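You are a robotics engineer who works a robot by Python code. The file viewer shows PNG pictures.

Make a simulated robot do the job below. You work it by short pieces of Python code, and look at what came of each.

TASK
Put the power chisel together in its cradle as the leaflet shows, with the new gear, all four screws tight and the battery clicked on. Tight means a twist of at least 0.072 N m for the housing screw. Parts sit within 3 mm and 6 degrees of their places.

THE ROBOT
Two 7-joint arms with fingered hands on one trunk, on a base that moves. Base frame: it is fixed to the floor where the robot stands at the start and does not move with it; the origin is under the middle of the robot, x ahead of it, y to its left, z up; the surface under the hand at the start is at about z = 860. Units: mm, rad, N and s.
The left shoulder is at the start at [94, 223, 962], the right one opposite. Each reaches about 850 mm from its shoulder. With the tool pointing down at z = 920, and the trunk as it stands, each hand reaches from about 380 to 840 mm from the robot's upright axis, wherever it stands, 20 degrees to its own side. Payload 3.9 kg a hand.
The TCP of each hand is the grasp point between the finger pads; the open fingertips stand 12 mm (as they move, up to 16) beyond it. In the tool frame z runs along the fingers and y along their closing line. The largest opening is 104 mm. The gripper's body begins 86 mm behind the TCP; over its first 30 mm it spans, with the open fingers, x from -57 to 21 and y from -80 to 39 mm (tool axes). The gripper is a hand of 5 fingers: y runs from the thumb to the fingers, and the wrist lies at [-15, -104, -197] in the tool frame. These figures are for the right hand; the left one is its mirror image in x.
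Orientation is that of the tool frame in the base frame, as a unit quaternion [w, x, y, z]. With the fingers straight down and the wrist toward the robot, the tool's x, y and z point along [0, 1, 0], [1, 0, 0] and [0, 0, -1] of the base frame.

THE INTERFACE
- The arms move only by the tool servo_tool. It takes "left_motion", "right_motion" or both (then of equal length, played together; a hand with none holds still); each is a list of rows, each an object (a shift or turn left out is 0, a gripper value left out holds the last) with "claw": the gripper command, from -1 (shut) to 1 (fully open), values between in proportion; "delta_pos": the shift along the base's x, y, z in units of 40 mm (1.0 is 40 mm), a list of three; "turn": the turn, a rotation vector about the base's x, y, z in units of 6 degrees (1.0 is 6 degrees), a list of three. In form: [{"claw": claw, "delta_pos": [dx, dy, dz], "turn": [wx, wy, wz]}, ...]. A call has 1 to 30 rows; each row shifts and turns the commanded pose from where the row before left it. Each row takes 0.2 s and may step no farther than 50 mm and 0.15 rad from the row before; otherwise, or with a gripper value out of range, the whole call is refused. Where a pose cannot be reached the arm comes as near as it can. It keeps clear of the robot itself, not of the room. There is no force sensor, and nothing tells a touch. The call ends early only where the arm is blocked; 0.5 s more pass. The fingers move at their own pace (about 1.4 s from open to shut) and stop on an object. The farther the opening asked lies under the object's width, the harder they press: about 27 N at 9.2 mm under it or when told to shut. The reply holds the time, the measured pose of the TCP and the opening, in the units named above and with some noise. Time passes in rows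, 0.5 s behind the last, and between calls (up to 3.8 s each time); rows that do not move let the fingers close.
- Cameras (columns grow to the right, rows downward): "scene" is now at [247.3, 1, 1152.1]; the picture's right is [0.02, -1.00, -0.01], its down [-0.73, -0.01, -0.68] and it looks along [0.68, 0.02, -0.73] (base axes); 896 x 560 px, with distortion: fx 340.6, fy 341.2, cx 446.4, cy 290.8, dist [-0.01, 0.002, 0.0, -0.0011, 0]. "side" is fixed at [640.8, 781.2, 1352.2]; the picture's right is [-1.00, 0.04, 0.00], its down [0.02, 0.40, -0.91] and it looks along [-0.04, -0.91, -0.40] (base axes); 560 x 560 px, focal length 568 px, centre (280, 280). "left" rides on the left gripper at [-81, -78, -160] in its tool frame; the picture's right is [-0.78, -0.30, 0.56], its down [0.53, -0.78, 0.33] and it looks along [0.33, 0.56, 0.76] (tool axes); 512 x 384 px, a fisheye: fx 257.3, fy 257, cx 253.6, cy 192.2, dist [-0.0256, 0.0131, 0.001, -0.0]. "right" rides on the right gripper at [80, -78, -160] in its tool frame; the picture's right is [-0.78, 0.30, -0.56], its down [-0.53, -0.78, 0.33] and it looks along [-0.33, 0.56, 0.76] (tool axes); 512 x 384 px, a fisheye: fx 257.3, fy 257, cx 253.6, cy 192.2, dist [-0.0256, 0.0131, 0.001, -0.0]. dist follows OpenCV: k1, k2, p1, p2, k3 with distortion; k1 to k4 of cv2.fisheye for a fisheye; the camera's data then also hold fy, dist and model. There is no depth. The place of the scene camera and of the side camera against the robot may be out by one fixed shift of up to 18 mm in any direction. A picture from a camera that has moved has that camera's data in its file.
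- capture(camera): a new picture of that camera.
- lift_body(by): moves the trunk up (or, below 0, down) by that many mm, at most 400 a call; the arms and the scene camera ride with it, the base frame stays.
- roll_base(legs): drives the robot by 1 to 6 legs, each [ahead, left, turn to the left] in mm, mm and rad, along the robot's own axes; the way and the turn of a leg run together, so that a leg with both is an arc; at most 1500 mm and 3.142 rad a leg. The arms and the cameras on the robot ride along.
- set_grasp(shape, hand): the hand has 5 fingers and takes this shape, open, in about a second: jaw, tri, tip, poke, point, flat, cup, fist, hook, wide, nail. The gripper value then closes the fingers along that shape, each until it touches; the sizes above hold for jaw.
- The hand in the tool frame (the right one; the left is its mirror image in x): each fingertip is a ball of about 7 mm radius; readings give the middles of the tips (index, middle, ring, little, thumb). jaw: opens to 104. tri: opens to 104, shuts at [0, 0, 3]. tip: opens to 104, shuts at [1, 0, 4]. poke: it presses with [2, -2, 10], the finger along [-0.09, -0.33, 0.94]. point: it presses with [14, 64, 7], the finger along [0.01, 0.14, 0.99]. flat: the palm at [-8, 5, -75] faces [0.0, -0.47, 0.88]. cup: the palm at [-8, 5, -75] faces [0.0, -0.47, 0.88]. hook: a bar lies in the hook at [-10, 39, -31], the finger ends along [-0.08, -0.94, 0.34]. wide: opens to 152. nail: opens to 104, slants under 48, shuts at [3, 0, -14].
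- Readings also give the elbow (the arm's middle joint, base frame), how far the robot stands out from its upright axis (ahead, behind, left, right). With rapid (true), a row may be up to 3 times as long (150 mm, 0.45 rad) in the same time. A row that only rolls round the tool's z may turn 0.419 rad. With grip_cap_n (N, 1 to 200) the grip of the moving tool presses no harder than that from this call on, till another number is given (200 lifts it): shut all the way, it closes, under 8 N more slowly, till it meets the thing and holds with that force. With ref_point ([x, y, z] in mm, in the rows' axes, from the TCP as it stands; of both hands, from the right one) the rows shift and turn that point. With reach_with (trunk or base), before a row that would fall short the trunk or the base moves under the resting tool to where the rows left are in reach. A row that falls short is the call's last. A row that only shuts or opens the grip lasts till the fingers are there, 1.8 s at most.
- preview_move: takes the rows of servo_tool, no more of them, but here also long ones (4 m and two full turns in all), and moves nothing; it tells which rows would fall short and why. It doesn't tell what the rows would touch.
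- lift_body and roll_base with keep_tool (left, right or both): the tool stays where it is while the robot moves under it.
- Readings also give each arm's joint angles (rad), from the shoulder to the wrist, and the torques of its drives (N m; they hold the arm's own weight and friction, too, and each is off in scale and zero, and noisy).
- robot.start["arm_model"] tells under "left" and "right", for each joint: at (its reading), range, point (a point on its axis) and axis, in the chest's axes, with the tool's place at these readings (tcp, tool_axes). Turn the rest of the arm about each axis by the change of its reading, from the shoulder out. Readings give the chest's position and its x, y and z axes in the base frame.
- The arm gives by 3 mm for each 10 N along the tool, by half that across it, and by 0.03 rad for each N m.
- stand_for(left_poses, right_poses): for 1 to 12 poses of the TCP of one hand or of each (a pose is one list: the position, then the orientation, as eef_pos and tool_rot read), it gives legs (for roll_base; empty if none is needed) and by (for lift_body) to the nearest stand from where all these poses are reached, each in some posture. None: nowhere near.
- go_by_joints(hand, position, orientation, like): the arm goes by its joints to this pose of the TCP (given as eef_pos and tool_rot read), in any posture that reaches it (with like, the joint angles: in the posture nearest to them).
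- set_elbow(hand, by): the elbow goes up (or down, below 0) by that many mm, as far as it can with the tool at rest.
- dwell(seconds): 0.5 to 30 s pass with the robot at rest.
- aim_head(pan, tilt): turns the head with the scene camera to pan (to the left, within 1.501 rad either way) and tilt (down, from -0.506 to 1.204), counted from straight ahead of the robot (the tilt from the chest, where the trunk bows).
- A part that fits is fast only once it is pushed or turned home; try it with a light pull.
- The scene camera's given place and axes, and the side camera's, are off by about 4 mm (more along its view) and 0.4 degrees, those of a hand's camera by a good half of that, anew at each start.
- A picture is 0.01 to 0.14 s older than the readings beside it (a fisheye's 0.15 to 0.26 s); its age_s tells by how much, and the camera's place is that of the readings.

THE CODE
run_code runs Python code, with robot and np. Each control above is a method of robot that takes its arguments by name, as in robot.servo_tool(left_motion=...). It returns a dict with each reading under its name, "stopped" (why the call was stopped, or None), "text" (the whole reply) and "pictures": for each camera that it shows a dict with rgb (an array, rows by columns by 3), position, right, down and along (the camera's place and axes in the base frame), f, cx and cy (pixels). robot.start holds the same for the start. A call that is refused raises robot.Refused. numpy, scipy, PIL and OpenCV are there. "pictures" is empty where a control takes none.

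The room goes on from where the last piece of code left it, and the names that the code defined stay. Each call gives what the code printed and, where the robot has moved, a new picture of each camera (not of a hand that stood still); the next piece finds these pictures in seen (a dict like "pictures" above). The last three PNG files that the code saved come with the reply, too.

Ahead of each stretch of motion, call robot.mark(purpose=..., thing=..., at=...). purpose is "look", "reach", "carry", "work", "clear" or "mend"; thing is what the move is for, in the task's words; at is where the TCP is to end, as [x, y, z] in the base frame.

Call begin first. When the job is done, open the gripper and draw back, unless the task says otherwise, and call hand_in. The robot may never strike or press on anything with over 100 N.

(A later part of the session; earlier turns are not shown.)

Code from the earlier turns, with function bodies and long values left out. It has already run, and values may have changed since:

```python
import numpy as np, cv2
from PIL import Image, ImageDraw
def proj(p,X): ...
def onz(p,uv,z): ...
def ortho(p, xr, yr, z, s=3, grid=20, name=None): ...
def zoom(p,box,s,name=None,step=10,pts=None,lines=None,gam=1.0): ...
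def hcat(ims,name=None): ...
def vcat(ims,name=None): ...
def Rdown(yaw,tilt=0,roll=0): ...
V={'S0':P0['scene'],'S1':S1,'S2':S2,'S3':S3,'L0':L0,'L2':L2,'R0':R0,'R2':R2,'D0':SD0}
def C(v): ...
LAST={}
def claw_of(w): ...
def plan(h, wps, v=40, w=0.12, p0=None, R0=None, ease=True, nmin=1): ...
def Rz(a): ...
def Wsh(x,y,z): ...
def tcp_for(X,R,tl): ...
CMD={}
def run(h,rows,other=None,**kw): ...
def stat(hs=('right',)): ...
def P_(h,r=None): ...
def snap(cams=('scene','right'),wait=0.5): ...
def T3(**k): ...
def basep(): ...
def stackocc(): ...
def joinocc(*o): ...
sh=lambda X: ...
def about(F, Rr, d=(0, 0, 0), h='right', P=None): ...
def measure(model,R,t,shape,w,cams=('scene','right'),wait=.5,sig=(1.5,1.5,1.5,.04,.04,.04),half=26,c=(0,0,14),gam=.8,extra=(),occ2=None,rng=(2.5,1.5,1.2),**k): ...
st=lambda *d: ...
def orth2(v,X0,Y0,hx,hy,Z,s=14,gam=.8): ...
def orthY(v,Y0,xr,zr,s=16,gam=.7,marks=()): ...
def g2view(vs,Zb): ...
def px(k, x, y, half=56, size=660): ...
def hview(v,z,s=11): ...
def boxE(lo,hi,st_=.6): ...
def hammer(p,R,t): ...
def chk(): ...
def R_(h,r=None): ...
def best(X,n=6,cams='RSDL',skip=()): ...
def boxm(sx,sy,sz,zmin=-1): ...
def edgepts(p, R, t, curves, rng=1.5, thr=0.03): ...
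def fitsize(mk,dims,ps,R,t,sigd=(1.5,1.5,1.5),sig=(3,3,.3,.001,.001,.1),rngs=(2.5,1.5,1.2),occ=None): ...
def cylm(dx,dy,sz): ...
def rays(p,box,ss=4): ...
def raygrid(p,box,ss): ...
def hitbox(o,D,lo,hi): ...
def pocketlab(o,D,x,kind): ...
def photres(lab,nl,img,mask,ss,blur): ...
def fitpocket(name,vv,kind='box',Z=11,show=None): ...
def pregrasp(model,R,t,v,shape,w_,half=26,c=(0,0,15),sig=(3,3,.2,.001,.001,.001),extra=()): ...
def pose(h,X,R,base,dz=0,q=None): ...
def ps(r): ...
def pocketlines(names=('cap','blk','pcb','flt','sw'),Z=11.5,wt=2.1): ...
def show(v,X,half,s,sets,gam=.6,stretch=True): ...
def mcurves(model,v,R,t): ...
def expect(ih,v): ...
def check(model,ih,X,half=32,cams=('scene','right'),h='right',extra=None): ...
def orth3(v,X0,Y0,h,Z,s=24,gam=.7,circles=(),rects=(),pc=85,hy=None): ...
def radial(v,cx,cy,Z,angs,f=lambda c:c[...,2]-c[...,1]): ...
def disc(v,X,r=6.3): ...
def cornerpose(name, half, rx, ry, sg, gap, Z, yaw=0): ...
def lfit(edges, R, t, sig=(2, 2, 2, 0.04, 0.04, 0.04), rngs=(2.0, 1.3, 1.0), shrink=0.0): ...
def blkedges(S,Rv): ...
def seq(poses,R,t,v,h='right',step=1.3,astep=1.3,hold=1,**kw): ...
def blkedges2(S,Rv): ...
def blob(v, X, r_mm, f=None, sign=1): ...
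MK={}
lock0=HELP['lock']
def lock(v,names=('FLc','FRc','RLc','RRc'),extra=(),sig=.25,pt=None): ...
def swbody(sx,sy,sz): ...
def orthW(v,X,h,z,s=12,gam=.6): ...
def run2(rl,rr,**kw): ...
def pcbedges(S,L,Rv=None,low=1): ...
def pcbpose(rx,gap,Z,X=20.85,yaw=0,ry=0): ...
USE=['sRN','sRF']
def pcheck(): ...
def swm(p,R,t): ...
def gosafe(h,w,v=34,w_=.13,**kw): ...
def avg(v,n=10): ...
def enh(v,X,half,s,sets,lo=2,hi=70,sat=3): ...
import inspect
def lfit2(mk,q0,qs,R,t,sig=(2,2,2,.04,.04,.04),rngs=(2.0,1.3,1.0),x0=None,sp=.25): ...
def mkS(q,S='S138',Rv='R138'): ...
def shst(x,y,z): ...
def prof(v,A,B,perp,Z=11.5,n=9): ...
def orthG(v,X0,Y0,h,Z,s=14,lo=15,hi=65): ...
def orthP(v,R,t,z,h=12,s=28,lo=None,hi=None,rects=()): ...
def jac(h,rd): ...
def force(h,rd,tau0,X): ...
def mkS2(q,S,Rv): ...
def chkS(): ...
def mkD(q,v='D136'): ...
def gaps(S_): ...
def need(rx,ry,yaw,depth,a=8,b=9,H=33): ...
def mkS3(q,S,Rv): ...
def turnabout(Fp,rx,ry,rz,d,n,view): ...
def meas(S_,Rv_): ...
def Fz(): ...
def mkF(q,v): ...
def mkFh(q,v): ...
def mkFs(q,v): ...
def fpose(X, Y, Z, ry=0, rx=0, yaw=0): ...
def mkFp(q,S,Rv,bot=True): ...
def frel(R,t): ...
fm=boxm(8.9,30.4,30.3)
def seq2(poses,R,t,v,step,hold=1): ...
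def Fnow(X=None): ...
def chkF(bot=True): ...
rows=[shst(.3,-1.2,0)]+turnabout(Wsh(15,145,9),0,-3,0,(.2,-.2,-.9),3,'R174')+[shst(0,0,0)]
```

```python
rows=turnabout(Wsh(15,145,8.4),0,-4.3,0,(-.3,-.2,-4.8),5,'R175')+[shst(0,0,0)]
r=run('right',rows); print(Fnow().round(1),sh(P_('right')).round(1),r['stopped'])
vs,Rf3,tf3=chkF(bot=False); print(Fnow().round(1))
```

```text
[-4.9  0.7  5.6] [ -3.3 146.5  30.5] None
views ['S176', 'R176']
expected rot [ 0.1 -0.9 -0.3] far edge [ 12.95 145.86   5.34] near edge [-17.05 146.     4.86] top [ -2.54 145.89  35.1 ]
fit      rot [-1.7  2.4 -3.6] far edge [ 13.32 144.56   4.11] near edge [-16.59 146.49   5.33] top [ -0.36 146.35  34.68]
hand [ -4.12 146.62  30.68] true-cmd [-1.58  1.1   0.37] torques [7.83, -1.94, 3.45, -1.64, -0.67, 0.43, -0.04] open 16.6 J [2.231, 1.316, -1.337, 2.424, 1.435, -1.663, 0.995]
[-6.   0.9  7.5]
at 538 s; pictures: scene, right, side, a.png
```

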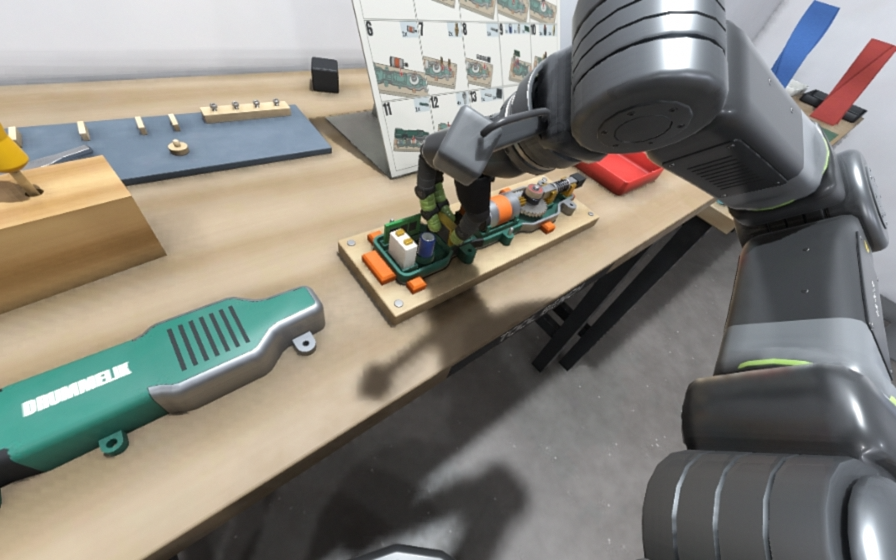

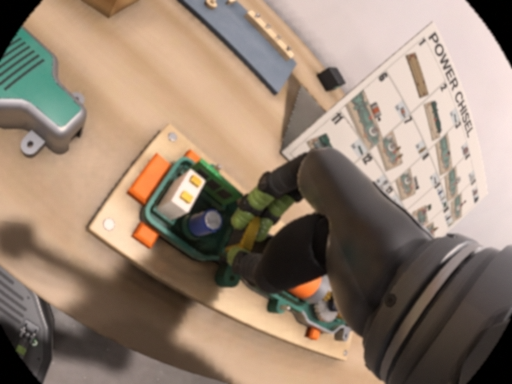

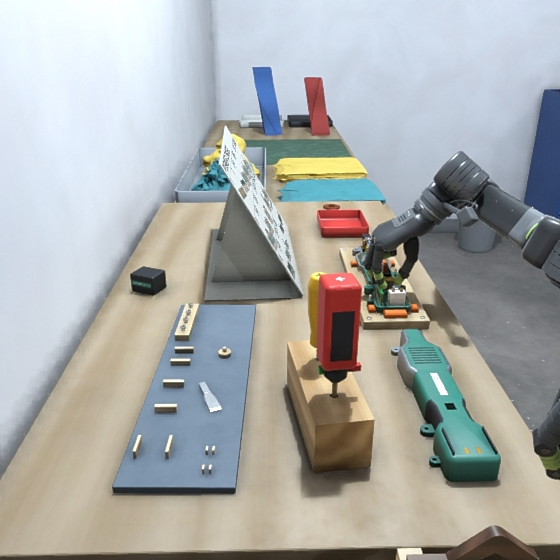

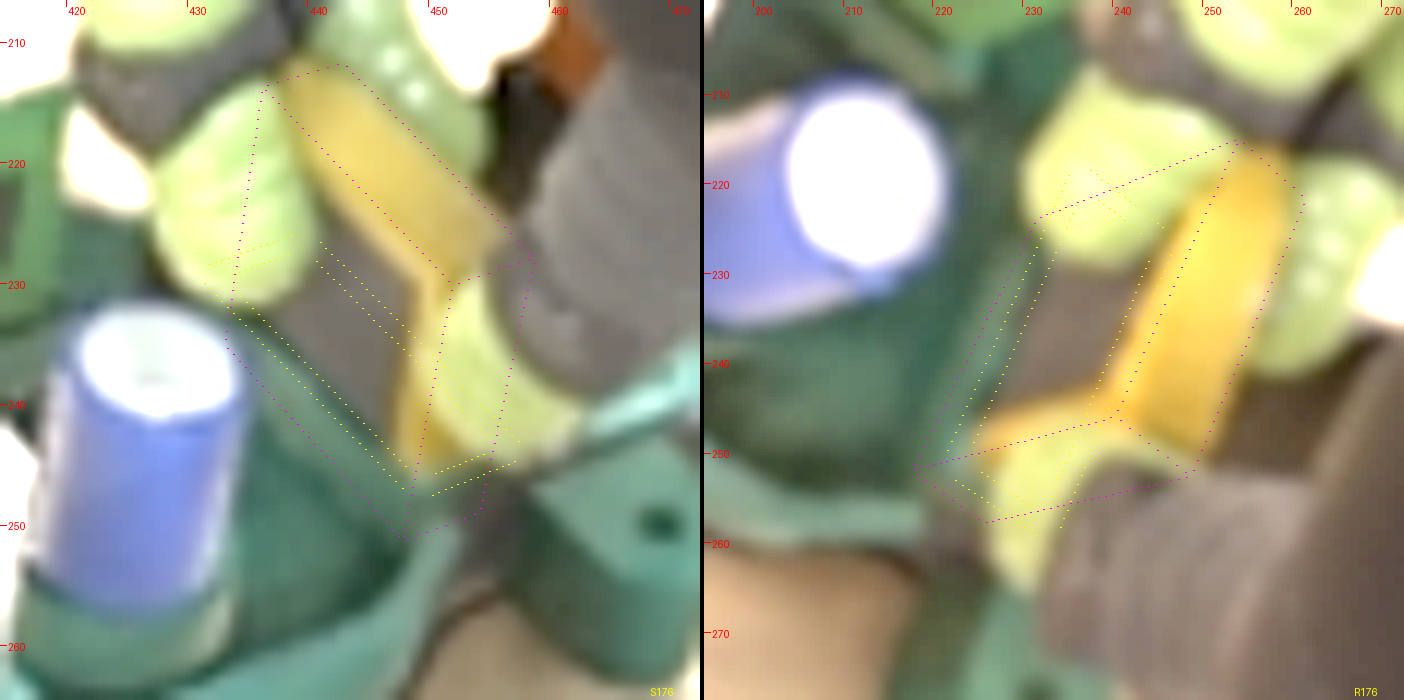

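```python
robot.mark(purpose='clear',thing='filter',at=[float(x) for x in P_('right')+[20,10,70]])
r=run('right',[dict(shst(1.2,-.3,.3),claw=claw_of(32)),dict(shst(1.2,-.3,.4),claw=claw_of(43)),shst(0,0,0),shst(0,0,0)])
print(LAST['right_fingertips'],LAST['right_opening'])
p0,R0=CMD['right']
r=gosafe('right',[(p0+[0,0,8],R0,None),(p0+[2,0,30],R0,None),(p0+[25,-15,75],Rdown(-5,4,0),None)],v=16,w_=.08)
vs=snap(('scene','right'))
for v in vs: lock(v); avg(v,6)
Rq_,tq_=fpose(14.9,144.8,4.0,0)
hcat([show(v,Wsh(0,135,22),44,740,[((255,0,255),mcurves(fm,v,Rq_,tq_)),((255,255,0),pocketlines(['flt']))],gam=.7) for v in vs],'a.png')
```

```text
[[9.3, 28.5, 4.0], [-8.3, 28.9, 4.1], [-24.7, -6.7, -55.8], [-35.8, -7.5, -62.0], [0.6, -30.1, 2.9]] 44.4
rows 7 err [ 1.69  1.61 -1.09] [-0.06 -0.11 -0.02] meas-cmd [ 1.69  1.61 -1.09] [-0.06 -0.11 -0.02]
views ['S177', 'R177']
S177 5 holes; px before [ 0.5  0.1  0.4 -0.   0.7  0.4  0.8  0.4  0.2  0.2] after [ 0.1 -0.  -0.1 -0.1  0.1  0.1  0.2  0.1 -0.3  0. ]
R177 4 holes; px before [0.5 1.4 0.6 1.1 0.3 1.4 0.6 1.4] after [ 0.   0.1  0.  -0.2 -0.2  0.   0.1  0.1]
at 542 s; pictures: scene, right, side, a.png
```

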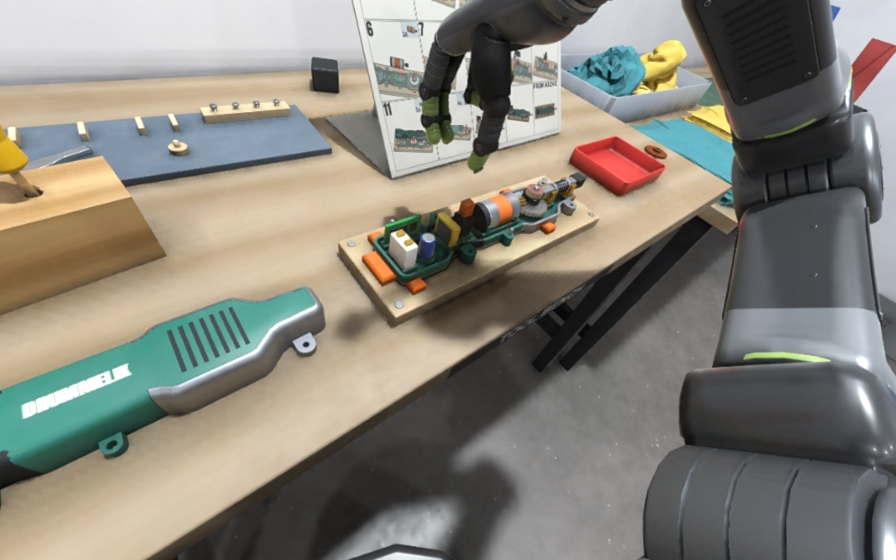

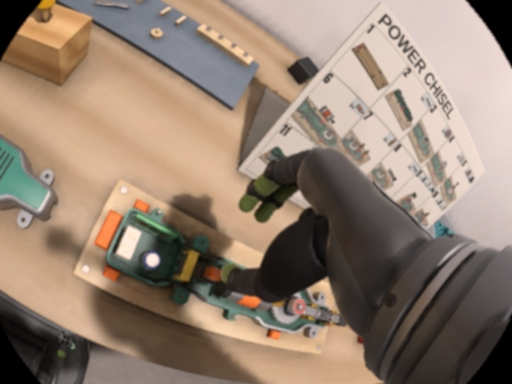

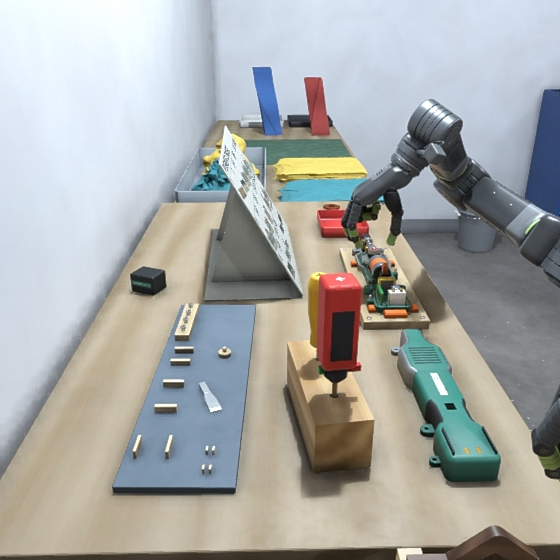

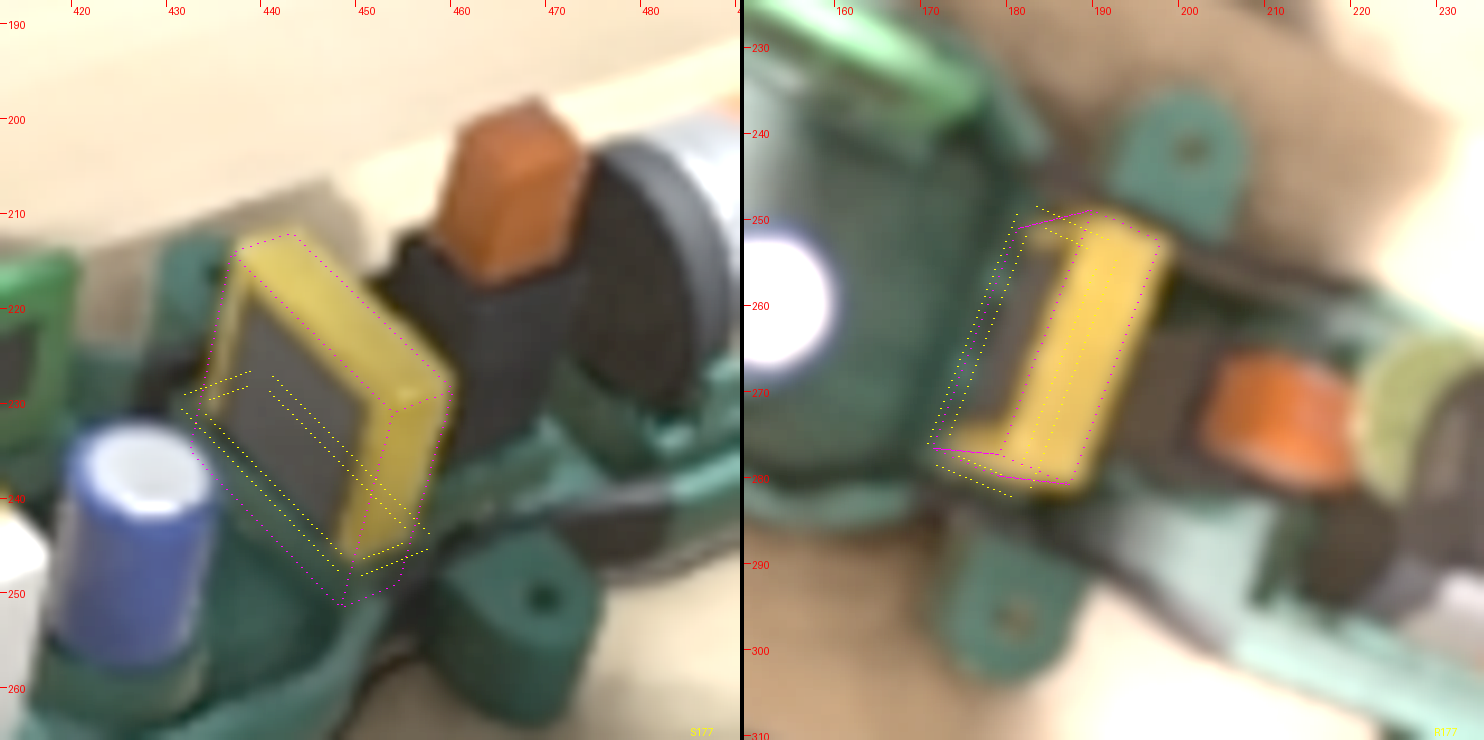

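```python
vs=snap(('scene','left','side','right'),wait=0)
for v in vs: avg(v,8)
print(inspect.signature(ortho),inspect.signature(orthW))
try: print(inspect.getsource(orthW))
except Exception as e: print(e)
hcat([show('D178',np.array([395,130,885.]),150,760,[],gam=.9),show('L178',np.array([395,130,885.]),170,760,[],gam=.9)],'a.png')
zoom(C('S165'),(0,330,480,560),3,'b.png',step=20)
print(C('L178')['position'],C('S178')['position'])
```

```text
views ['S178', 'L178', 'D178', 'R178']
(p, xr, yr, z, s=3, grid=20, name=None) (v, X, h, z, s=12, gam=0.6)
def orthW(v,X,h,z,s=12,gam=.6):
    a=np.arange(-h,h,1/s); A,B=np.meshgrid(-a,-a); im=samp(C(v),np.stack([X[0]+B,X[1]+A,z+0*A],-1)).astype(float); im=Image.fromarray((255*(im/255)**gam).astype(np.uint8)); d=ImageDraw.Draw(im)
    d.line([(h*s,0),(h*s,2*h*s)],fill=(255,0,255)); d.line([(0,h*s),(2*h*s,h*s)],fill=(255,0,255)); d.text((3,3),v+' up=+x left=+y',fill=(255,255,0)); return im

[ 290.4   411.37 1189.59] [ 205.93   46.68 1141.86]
at 542 s; pictures: a.png, b.png
```

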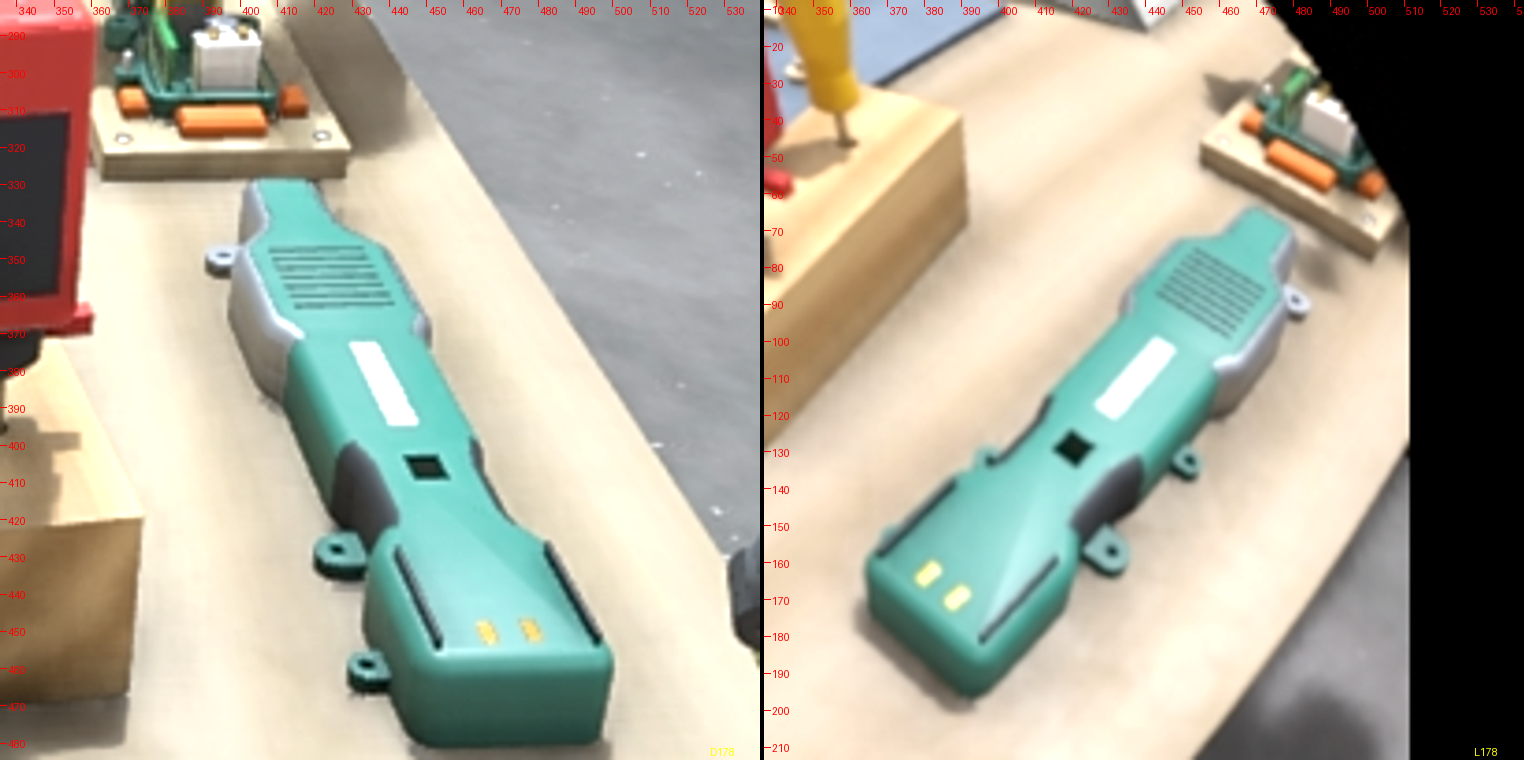

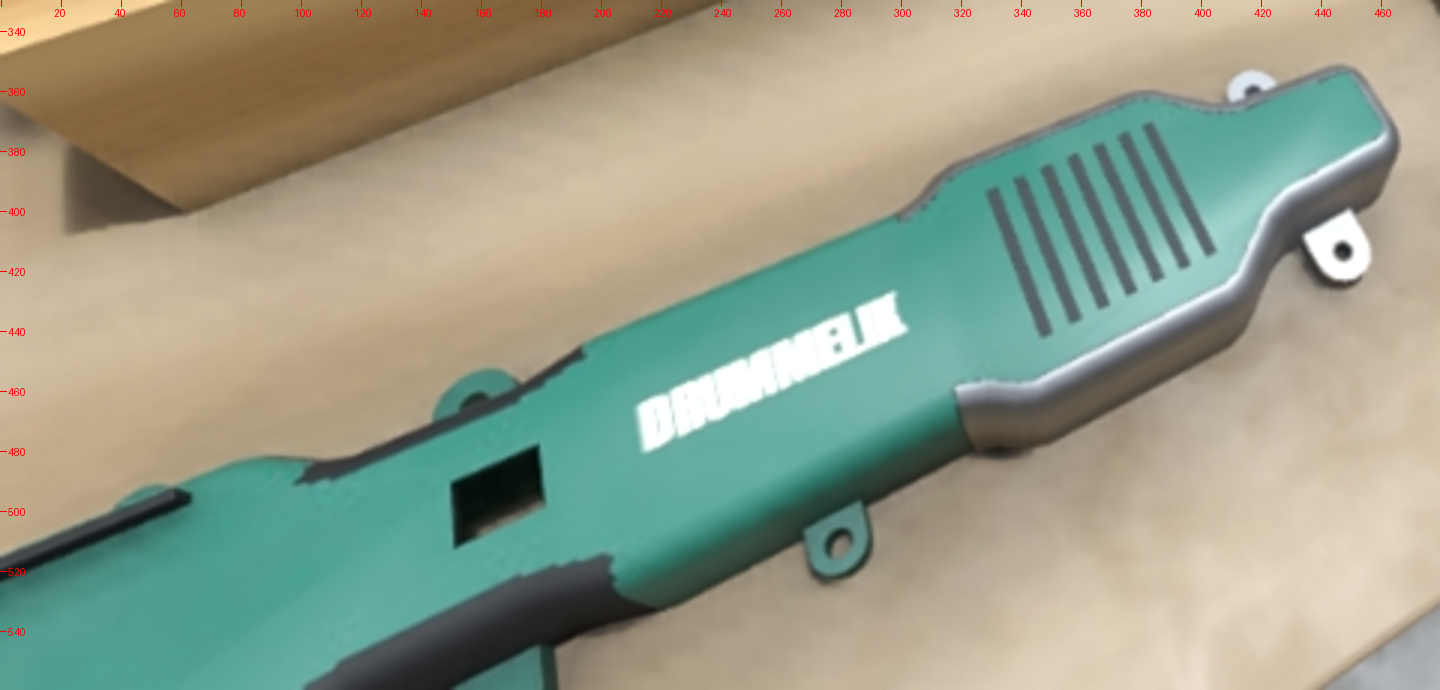

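```python
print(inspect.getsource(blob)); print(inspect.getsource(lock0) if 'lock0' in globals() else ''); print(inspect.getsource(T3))
for v in ('S165','D178','L178','S178','S164'):
    print(v,'near-front',[onz(C(v),uv,865).round(1) for uv in {'S165':[(447.2,413.2),(417.2,360.5),(278.8,511.5)],'D178':[(395.1,348.8),(426.2,427.9),(434,458.4)],'L178':[(480.9,88.6),(451.6,132.5),(431,156.9),(398.2,132.2)]}.get(v,[])])
print(T3(S165=(447.2,413.2),L178=(480.9,88.6)),T3(S165=(278.8,511.5),L178=(451.6,132.5)),T3(D178=(426.2,427.9),L178=(398.2,132.2)))
print(T3(S165=(179.5,477.5),D178=(443.9,402.7),L178=(419.9,124.1)),T3(S165=(150.8,512.2),D178=(455.7,409.1),L178=(421.8,133.8)))
L=[]
for k in V:
    try:
        p=C(k); X_=np.array([385,130,880.]); uv=proj(p,X_); d=np.linalg.norm(p['position']-X_); h_,w_=p['rgb'].shape[:2]
        if 60<uv[0]<w_-60 and 60<uv[1]<h_-60 and np.dot(X_-p['position'],p['along'])>0: L.append((round(float(d/p['f']),2),k,(p['position']-X_).round().tolist()))
    except Exception as e: pass
L.sort(key=lambda x:x[0]); print(L[:25])
```

```text
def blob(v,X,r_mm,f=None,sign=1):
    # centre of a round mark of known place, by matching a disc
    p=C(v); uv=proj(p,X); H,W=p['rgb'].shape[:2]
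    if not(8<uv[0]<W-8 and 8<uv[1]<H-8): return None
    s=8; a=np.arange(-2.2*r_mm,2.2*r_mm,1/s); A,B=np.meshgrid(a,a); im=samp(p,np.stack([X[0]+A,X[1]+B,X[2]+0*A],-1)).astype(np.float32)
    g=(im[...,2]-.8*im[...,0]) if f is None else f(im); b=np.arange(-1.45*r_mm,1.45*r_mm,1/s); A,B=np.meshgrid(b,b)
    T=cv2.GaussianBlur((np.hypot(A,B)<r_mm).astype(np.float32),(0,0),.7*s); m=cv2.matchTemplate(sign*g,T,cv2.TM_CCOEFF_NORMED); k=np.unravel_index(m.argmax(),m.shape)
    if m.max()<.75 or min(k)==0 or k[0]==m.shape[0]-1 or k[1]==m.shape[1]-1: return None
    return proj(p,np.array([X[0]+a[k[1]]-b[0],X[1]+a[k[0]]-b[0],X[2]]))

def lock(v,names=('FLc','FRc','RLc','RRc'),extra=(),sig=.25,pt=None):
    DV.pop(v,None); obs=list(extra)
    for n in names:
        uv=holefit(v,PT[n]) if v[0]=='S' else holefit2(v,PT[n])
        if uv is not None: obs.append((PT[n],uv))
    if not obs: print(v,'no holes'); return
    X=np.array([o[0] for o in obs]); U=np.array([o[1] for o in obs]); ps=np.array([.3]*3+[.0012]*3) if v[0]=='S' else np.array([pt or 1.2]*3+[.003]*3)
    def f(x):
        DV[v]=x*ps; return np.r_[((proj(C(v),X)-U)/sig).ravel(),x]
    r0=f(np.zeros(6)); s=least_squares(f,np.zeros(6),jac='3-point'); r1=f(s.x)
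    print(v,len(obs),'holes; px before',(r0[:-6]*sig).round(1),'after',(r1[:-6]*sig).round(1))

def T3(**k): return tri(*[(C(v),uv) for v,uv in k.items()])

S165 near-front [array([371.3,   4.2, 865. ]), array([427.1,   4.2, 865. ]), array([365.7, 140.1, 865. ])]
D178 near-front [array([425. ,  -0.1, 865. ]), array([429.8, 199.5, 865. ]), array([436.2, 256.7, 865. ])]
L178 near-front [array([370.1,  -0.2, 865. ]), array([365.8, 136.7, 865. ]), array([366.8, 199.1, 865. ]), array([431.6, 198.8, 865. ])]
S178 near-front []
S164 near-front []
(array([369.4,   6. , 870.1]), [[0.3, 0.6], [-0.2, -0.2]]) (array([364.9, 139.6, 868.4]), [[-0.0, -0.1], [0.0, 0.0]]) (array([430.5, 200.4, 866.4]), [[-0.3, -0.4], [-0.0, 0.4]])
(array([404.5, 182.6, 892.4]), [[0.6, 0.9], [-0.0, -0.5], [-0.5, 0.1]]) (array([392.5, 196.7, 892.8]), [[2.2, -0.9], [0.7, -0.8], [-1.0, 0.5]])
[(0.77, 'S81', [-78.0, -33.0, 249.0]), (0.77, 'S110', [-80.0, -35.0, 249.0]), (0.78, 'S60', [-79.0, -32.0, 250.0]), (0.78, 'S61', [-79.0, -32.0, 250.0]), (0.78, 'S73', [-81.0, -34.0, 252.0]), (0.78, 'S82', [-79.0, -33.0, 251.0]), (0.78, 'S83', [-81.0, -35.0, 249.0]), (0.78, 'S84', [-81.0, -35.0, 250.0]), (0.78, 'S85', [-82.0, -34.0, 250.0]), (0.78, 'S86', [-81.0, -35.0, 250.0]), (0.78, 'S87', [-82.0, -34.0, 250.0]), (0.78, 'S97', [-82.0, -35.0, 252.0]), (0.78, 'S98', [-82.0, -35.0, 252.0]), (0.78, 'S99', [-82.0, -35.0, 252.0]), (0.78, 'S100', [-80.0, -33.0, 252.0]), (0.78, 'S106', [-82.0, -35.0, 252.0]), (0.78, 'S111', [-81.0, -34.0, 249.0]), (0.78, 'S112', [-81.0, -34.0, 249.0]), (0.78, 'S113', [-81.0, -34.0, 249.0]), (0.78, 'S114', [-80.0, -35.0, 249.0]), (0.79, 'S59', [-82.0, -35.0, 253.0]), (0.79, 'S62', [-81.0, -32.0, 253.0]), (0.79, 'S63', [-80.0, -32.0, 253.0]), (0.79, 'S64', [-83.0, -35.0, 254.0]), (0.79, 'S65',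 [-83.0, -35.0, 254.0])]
at 542 s; pictures: none, as the robot has not moved
```

```python
Rt0=Rz(-.2); tt0=np.array([398.1,64.4,860.])
WT=lambda x,y,z: tt0+Rt0@np.array([x,y,z],float)
def near(Xp,n=6,kinds='SLR',kmin=0):
    L=[]
    for k in V:
        try:
            if k[0] not in kinds or int(k[1:])<kmin: continue
            p=C(k); uv=proj(p,Xp); d=np.linalg.norm(p['position']-Xp); h_,w_=p['rgb'].shape[:2]
            if 25<uv[0]<w_-25 and 25<uv[1]<h_-25 and np.dot(Xp-p['position'],p['along'])>0:
                u,v_=int(uv[0]),int(uv[1]); pt=p['rgb'][v_-4:v_+5,u-4:u+5].astype(int)
                if ((pt[...,1]-pt[...,0])>15).mean()>.25: L.append((round(float(d/p['f']),2),k))
        except Exception as e: pass
    L.sort(); return [k for _,k in L[:n]]
A=near(WT(-32.5,71.8,6),30); print(A); B=near(Wsh(-32.5,71.8,18),30); print(B); Cc=near(Wsh(37,191.5,18),30); print(Cc)
hcat([orthW(v,WT(-32.5,71.8,0),12,866.5,s=15,gam=.8) for v in (A[0],A[3],'S165')]+[orthW(A[0],WT(-27.6,-62,0),12,866.5,s=15,gam=.8)],'a.png')
hcat([show(v,Wsh(-32.5,71.8,18),14,380,[],gam=.8) for v in (B[0],B[4],'S164','S177')],'b.png')
hcat([show(v,Wsh(37,191.5,18),14,380,[],gam=.8) for v in (Cc[0],Cc[4],'S164','D178')],'c.png')
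```

```text
['S110', 'S111', 'S112', 'S113', 'S114', 'S60', 'S61', 'S81', 'S83', 'S100', 'S106', 'S59', 'S62', 'S63', 'S71', 'S73', 'S74', 'S75', 'S76', 'S79', 'S80', 'S82', 'S84', 'S85', 'S86', 'S87', 'S97', 'S98', 'S99', 'S102']
['S17', 'S19', 'S15', 'S16', 'L130', 'R79', 'L129', 'R76', 'R77', 'L127', 'L128', 'R78', 'L131', 'L132', 'L133', 'L134', 'R103', 'R85', 'R74', 'R84', 'L126', 'R56', 'R34', 'R87', 'R55', 'R33', 'R40', 'R54', 'R106', 'R15']
['R30', 'R31', 'R27', 'R32', 'R26', 'R29', 'R28', 'R176', 'S17', 'S19', 'L131', 'L134', 'S14', 'S15', 'S16', 'L130', 'L132', 'L133', 'S25', 'S30', 'S31', 'S33', 'S34', 'S36', 'S42', 'S43', 'S44', 'L127', 'L128', 'L129']
at 542 s; pictures: a.png, b.png, c.png
```

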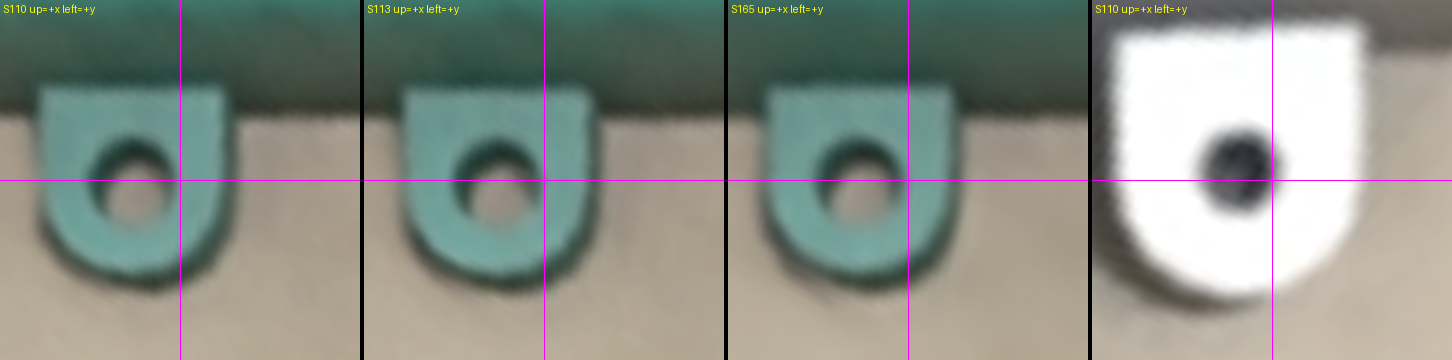

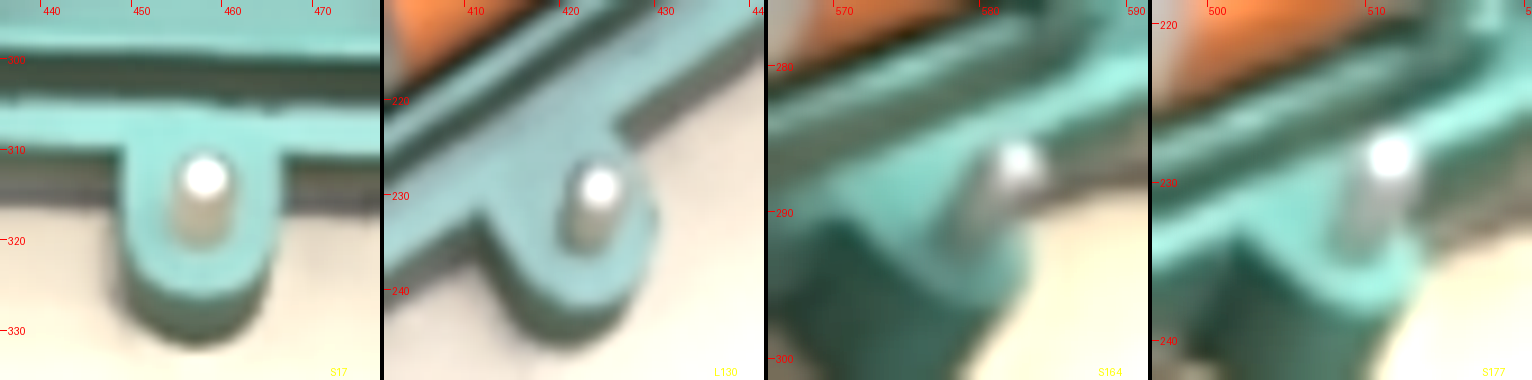

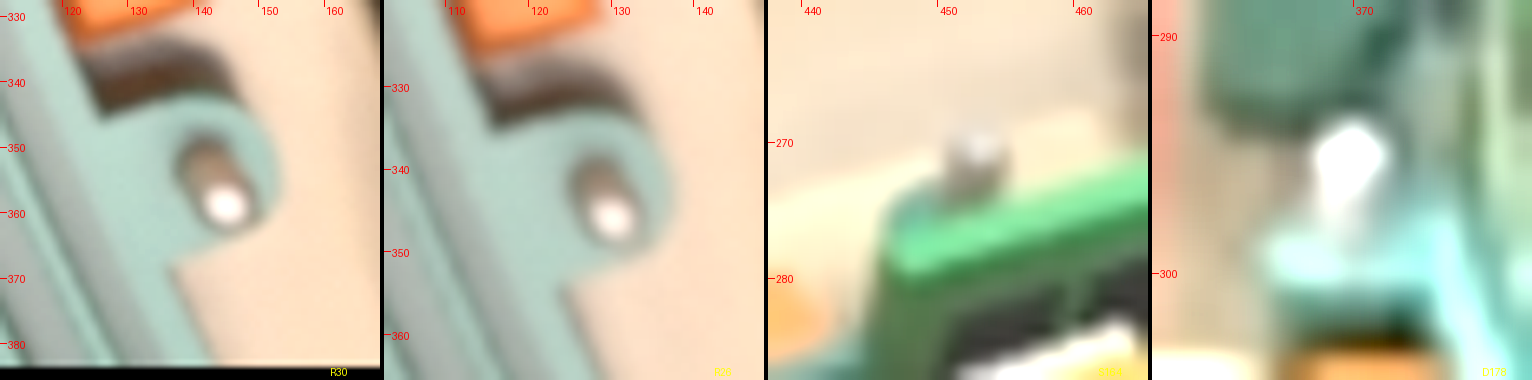

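```python
tt0=np.array([398.1,66.5,860.])
print(P_('left'),CMD['left'][0],CMD['right'][0],P_('right'))
for tilt,roll in ((0,0),(2,-6),(3,-10)):
    Rg=Rdown(-.2,tilt,roll); pg=tcp_for(WT(0,76,20.5),Rg,(0,-.7,3.5))
    print(tilt,roll,pg.round(1),ps(pose('left',pg,Rg,basep()[:2])),'|',ps(pose('left',pg+[0,0,90],Rg,basep()[:2])))
    w=[(pg+[0,60,90],Rg,claw_of(70)),(pg+[0,0,38],Rg,claw_of(70)),(pg,Rg,claw_of(70)),(pg+[0,0,90],Rg,None)]
    print(robot.preview_move(left_motion=plan('left',w,45,.14,p0=CMD['left'][0],R0=CMD['left'][1],ease=False)[:30])['text'][:200])
print(MK.keys(),USE,{k:(np.round(sh(v[0]),1),v[1]) for k,v in MK.items()})
```

```text
[ 381.34  441.36 1019.05] [ 382.03  441.12 1019.54] [ 430.   -189.55  984.01] [ 432.19 -188.42  983.19]
0 0 [399.1 142.5 884. ] ok  m0.24(j4) cl  84 block/little | ok  m0.26(j6) cl  96 rdrv/little
every row is in reach
left fingertips at the last pose, as now bent (base frame): [[414.0, 136.0, 969.0], [415.0, 153.0, 969.0], [391.0, 169.0, 1028.0], [390.0, 180.0, 1035.0], [383.0, 144.0, 970.0]]
2 -6 [399.2 142.9 884. ] ok  m0.21(j4) cl  79 block/little | ok  m0.33(j6) cl  93 rdrv/little
every row is in reach
left fingertips at the last pose, as now bent (base frame): [[413.0, 137.0, 969.0], [414.0, 153.0, 967.0], [393.0, 176.0, 1025.0], [393.0, 187.0, 1031.0], [382.0, 145.0, 970.0]]
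3 -10 [399.2 143.1 883.9] ok  m0.19(j4) cl  77 block/little | ok  m0.36(j4) cl  92 rdrv/little
every row is in reach
left fingertips at the last pose, as now bent (base frame): [[413.0, 137.0, 969.0], [414.0, 153.0, 966.0], [394.0, 180.0, 1023.0], [394.0, 192.0, 1028.0], [382.0, 145.0, 971.0]]
dict_keys(['sRN', 'sRF', 'capT']) ['sRN', 'sRF'] {'sRN': (array([-47.4, 235.7,   0.6]), 4), 'sRF': (array([ 47. , 235.7,   0.6]), 4), 'capT': (array([-10.6, 179.6,  33.3]), 6.5)}
at 542 s; pictures: scene, side
```

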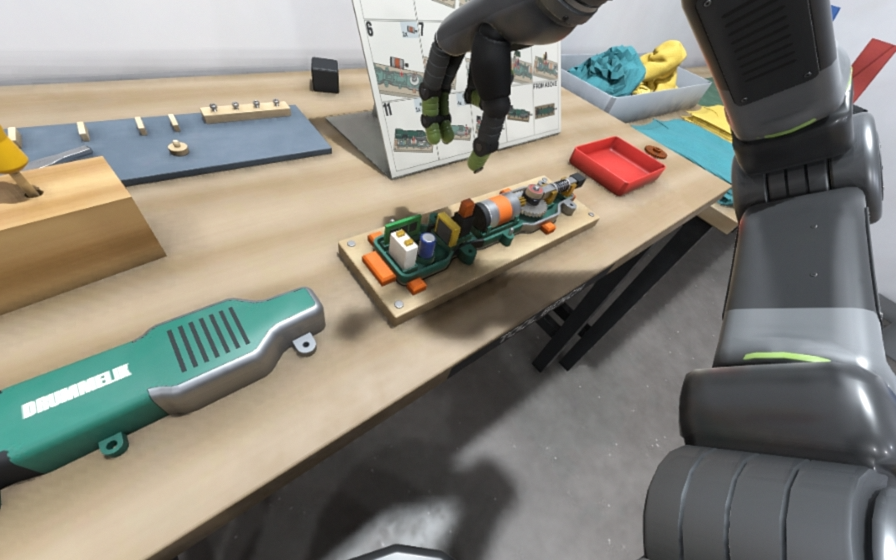

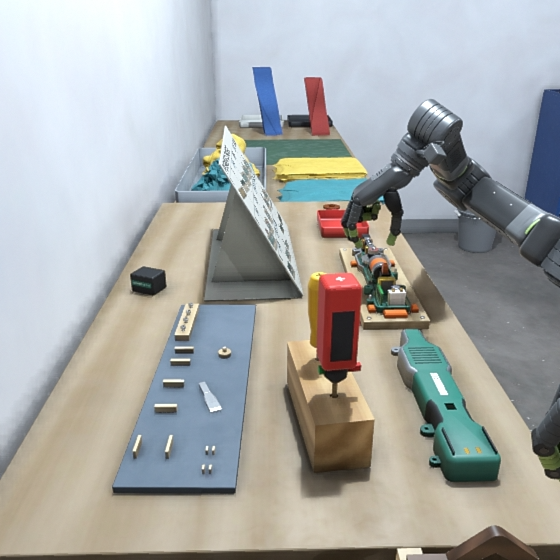

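```python
Rg=Rdown(-.2,0,-3); pg=tcp_for(WT(0,76,20.5),Rg,(0,-.7,3.5))
robot.mark(purpose='reach',thing='top shell',at=[float(x) for x in pg])
wl=[(pg+[0,90,100],Rdown(-5,0,-5),claw_of(70)),(pg+[0,0,42],Rg,claw_of(70))]
wr=[(np.array([430,-345,1000.]),Rdown(0,0,0),claw_of(24))]
rl=plan('left',wl,38,.13,p0=CMD['left'][0],R0=CMD['left'][1]); rr=plan('right',wr,25,.13,p0=CMD['right'][0],R0=CMD['right'][1])
r=run2(rl,rr); stat(('left','right'))
vs=snap(('scene','left','right','side'))
for v in vs: avg(v,6)
lock(vs[2])
hcat([show(vs[2],Wsh(0,150,22),60,700,[],gam=.7),show(vs[2],Wsh(0,-20,22),95,700,[],gam=.7)],'a.png')
Image.fromarray(V[vs[1]]['rgb']).resize((1536,1152),Image.BICUBIC).save('b.png')
```

```text
left t 545.3 [397.18 143.89 925.6 ] ypr [-0.19  0.06 -3.09] open 72.7 q [ 2.34  0.49 -1.4   2.25  1.5  -1.69  1.78] m-c [-1.88  1.21 -0.39]
right t 545.3 [ 430.73 -345.61  999.22] ypr [-0.09  0.12 -0.07] open 24.4 q [ 2.29  1.48 -1.2   1.82  1.59 -1.72  0.34] m-c [ 0.73 -0.61 -0.78]
views ['S179', 'L179', 'R179', 'D179']
R179 5 holes; px before [ 0.5 -0.1  0.5  1.6  0.6  1.5 -0.1  0.9 -0.   0.6] after [ 0.3 -0.2  0.1  0.  -0.   0.  -0.1  0.1 -0.2  0. ]
at 546 s; pictures: scene, right, left, side, a.png, b.png
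```

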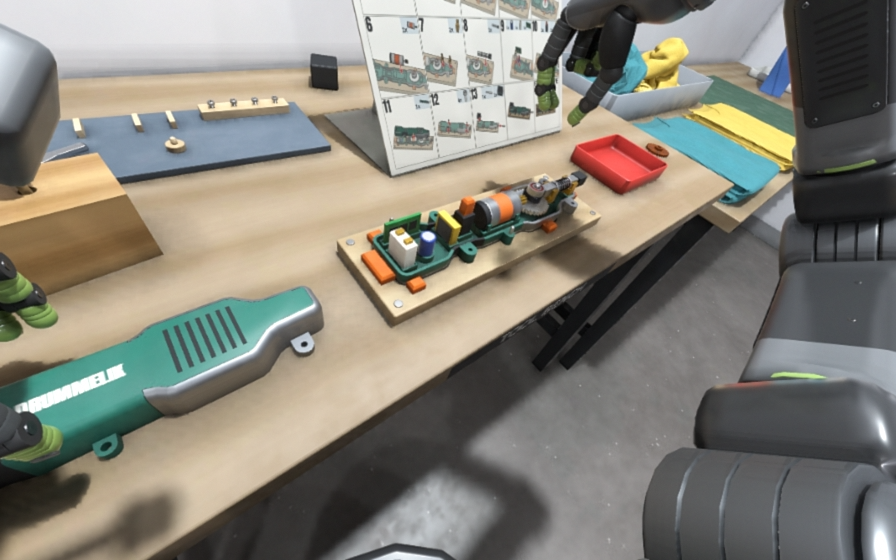

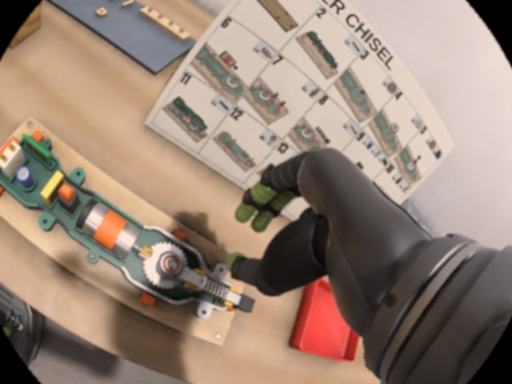

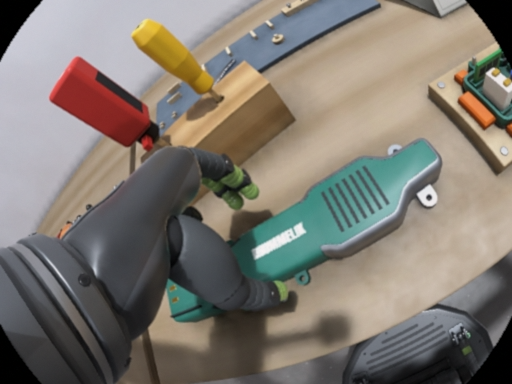

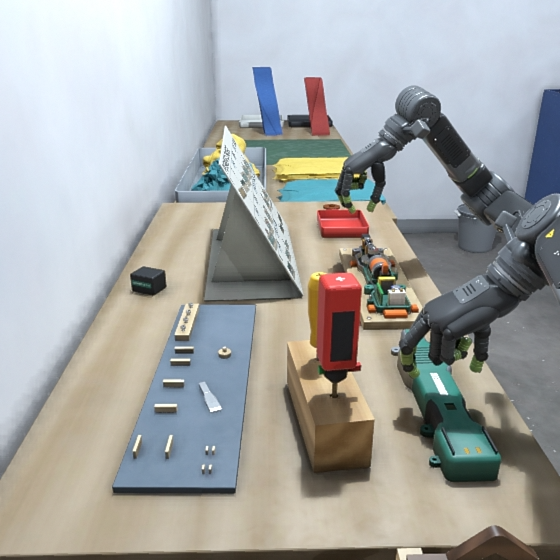

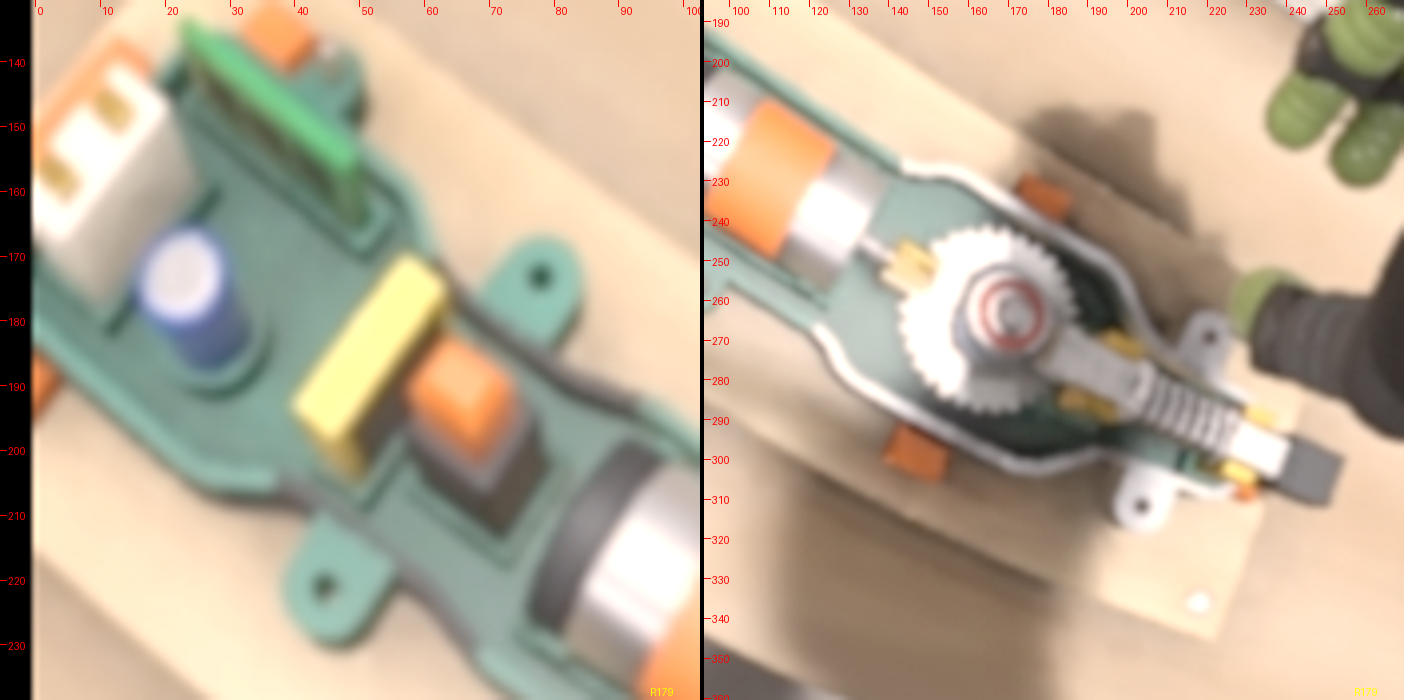

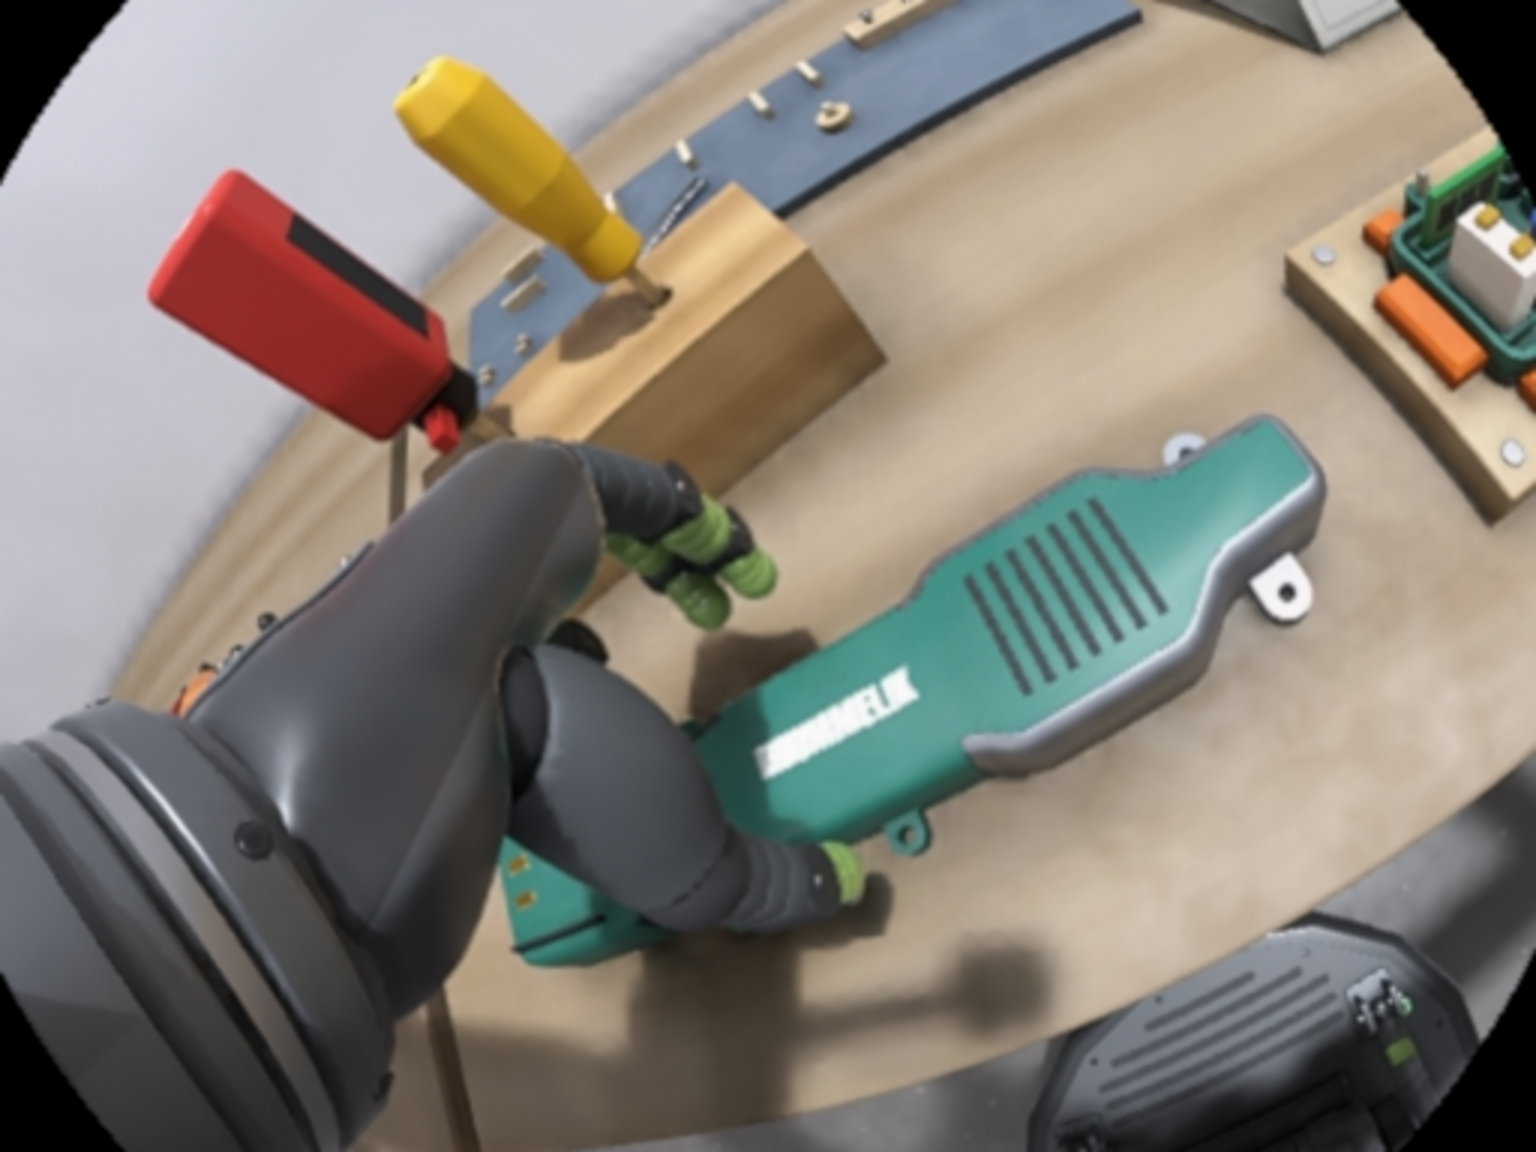

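```python
def patchim(v,R,t,c,h,s=6):
    a=np.arange(-h[0],h[0]+1e-6,1/s); b=np.arange(-h[1],h[1]+1e-6,1/s); A,B=np.meshgrid(a,b)
    W=t+np.stack([c[0]+A,c[1]+B,c[2]+0*A],-1)@R.T; uv=proj(C(v),W.reshape(-1,3)).reshape(W.shape[:2]+(2,))
    return cv2.remap(V[v].get('f32',V[v]['rgb']).astype(np.float32),uv[...,0].astype(np.float32),uv[...,1].astype(np.float32),cv2.INTER_CUBIC)
def topview(v,R,t,z,s=4,yr=(-100,230)):
    im=patchim(v,R,t,(0,(yr[0]+yr[1])/2,z),(48,(yr[1]-yr[0])/2),s); im=np.ascontiguousarray(im.transpose(1,0,2)[::-1,::-1]); im=Image.fromarray(np.clip(im,0,255).astype(np.uint8)); d=ImageDraw.Draw(im)
    for y in range(int(np.ceil(yr[0]/10))*10,yr[1],10): d.line([((yr[1]-y)*s,0),((yr[1]-y)*s,6)],fill=(255,0,0)); d.text(((yr[1]-y)*s+2,6),str(y),fill=(255,0,0))
    for x in range(-40,41,10): d.line([(0,(48-x)*s),(6,(48-x)*s)],fill=(255,0,0)); d.text((8,(48-x)*s-5),str(x),fill=(255,0,0))
    d.text((40,im.size[1]-14),'%s z=%.1f'%(v,z),fill=(255,255,0)); return im
vcat([topview(v,Rt0,tt0,32.5) for v in ('S110','L179','L178')],'a.png')
vcat([topview(v,Rt0,tt0,8) for v in ('S110','L179','L178')],'b.png')
```

```text
at 546 s; pictures: a.png, b.png
```

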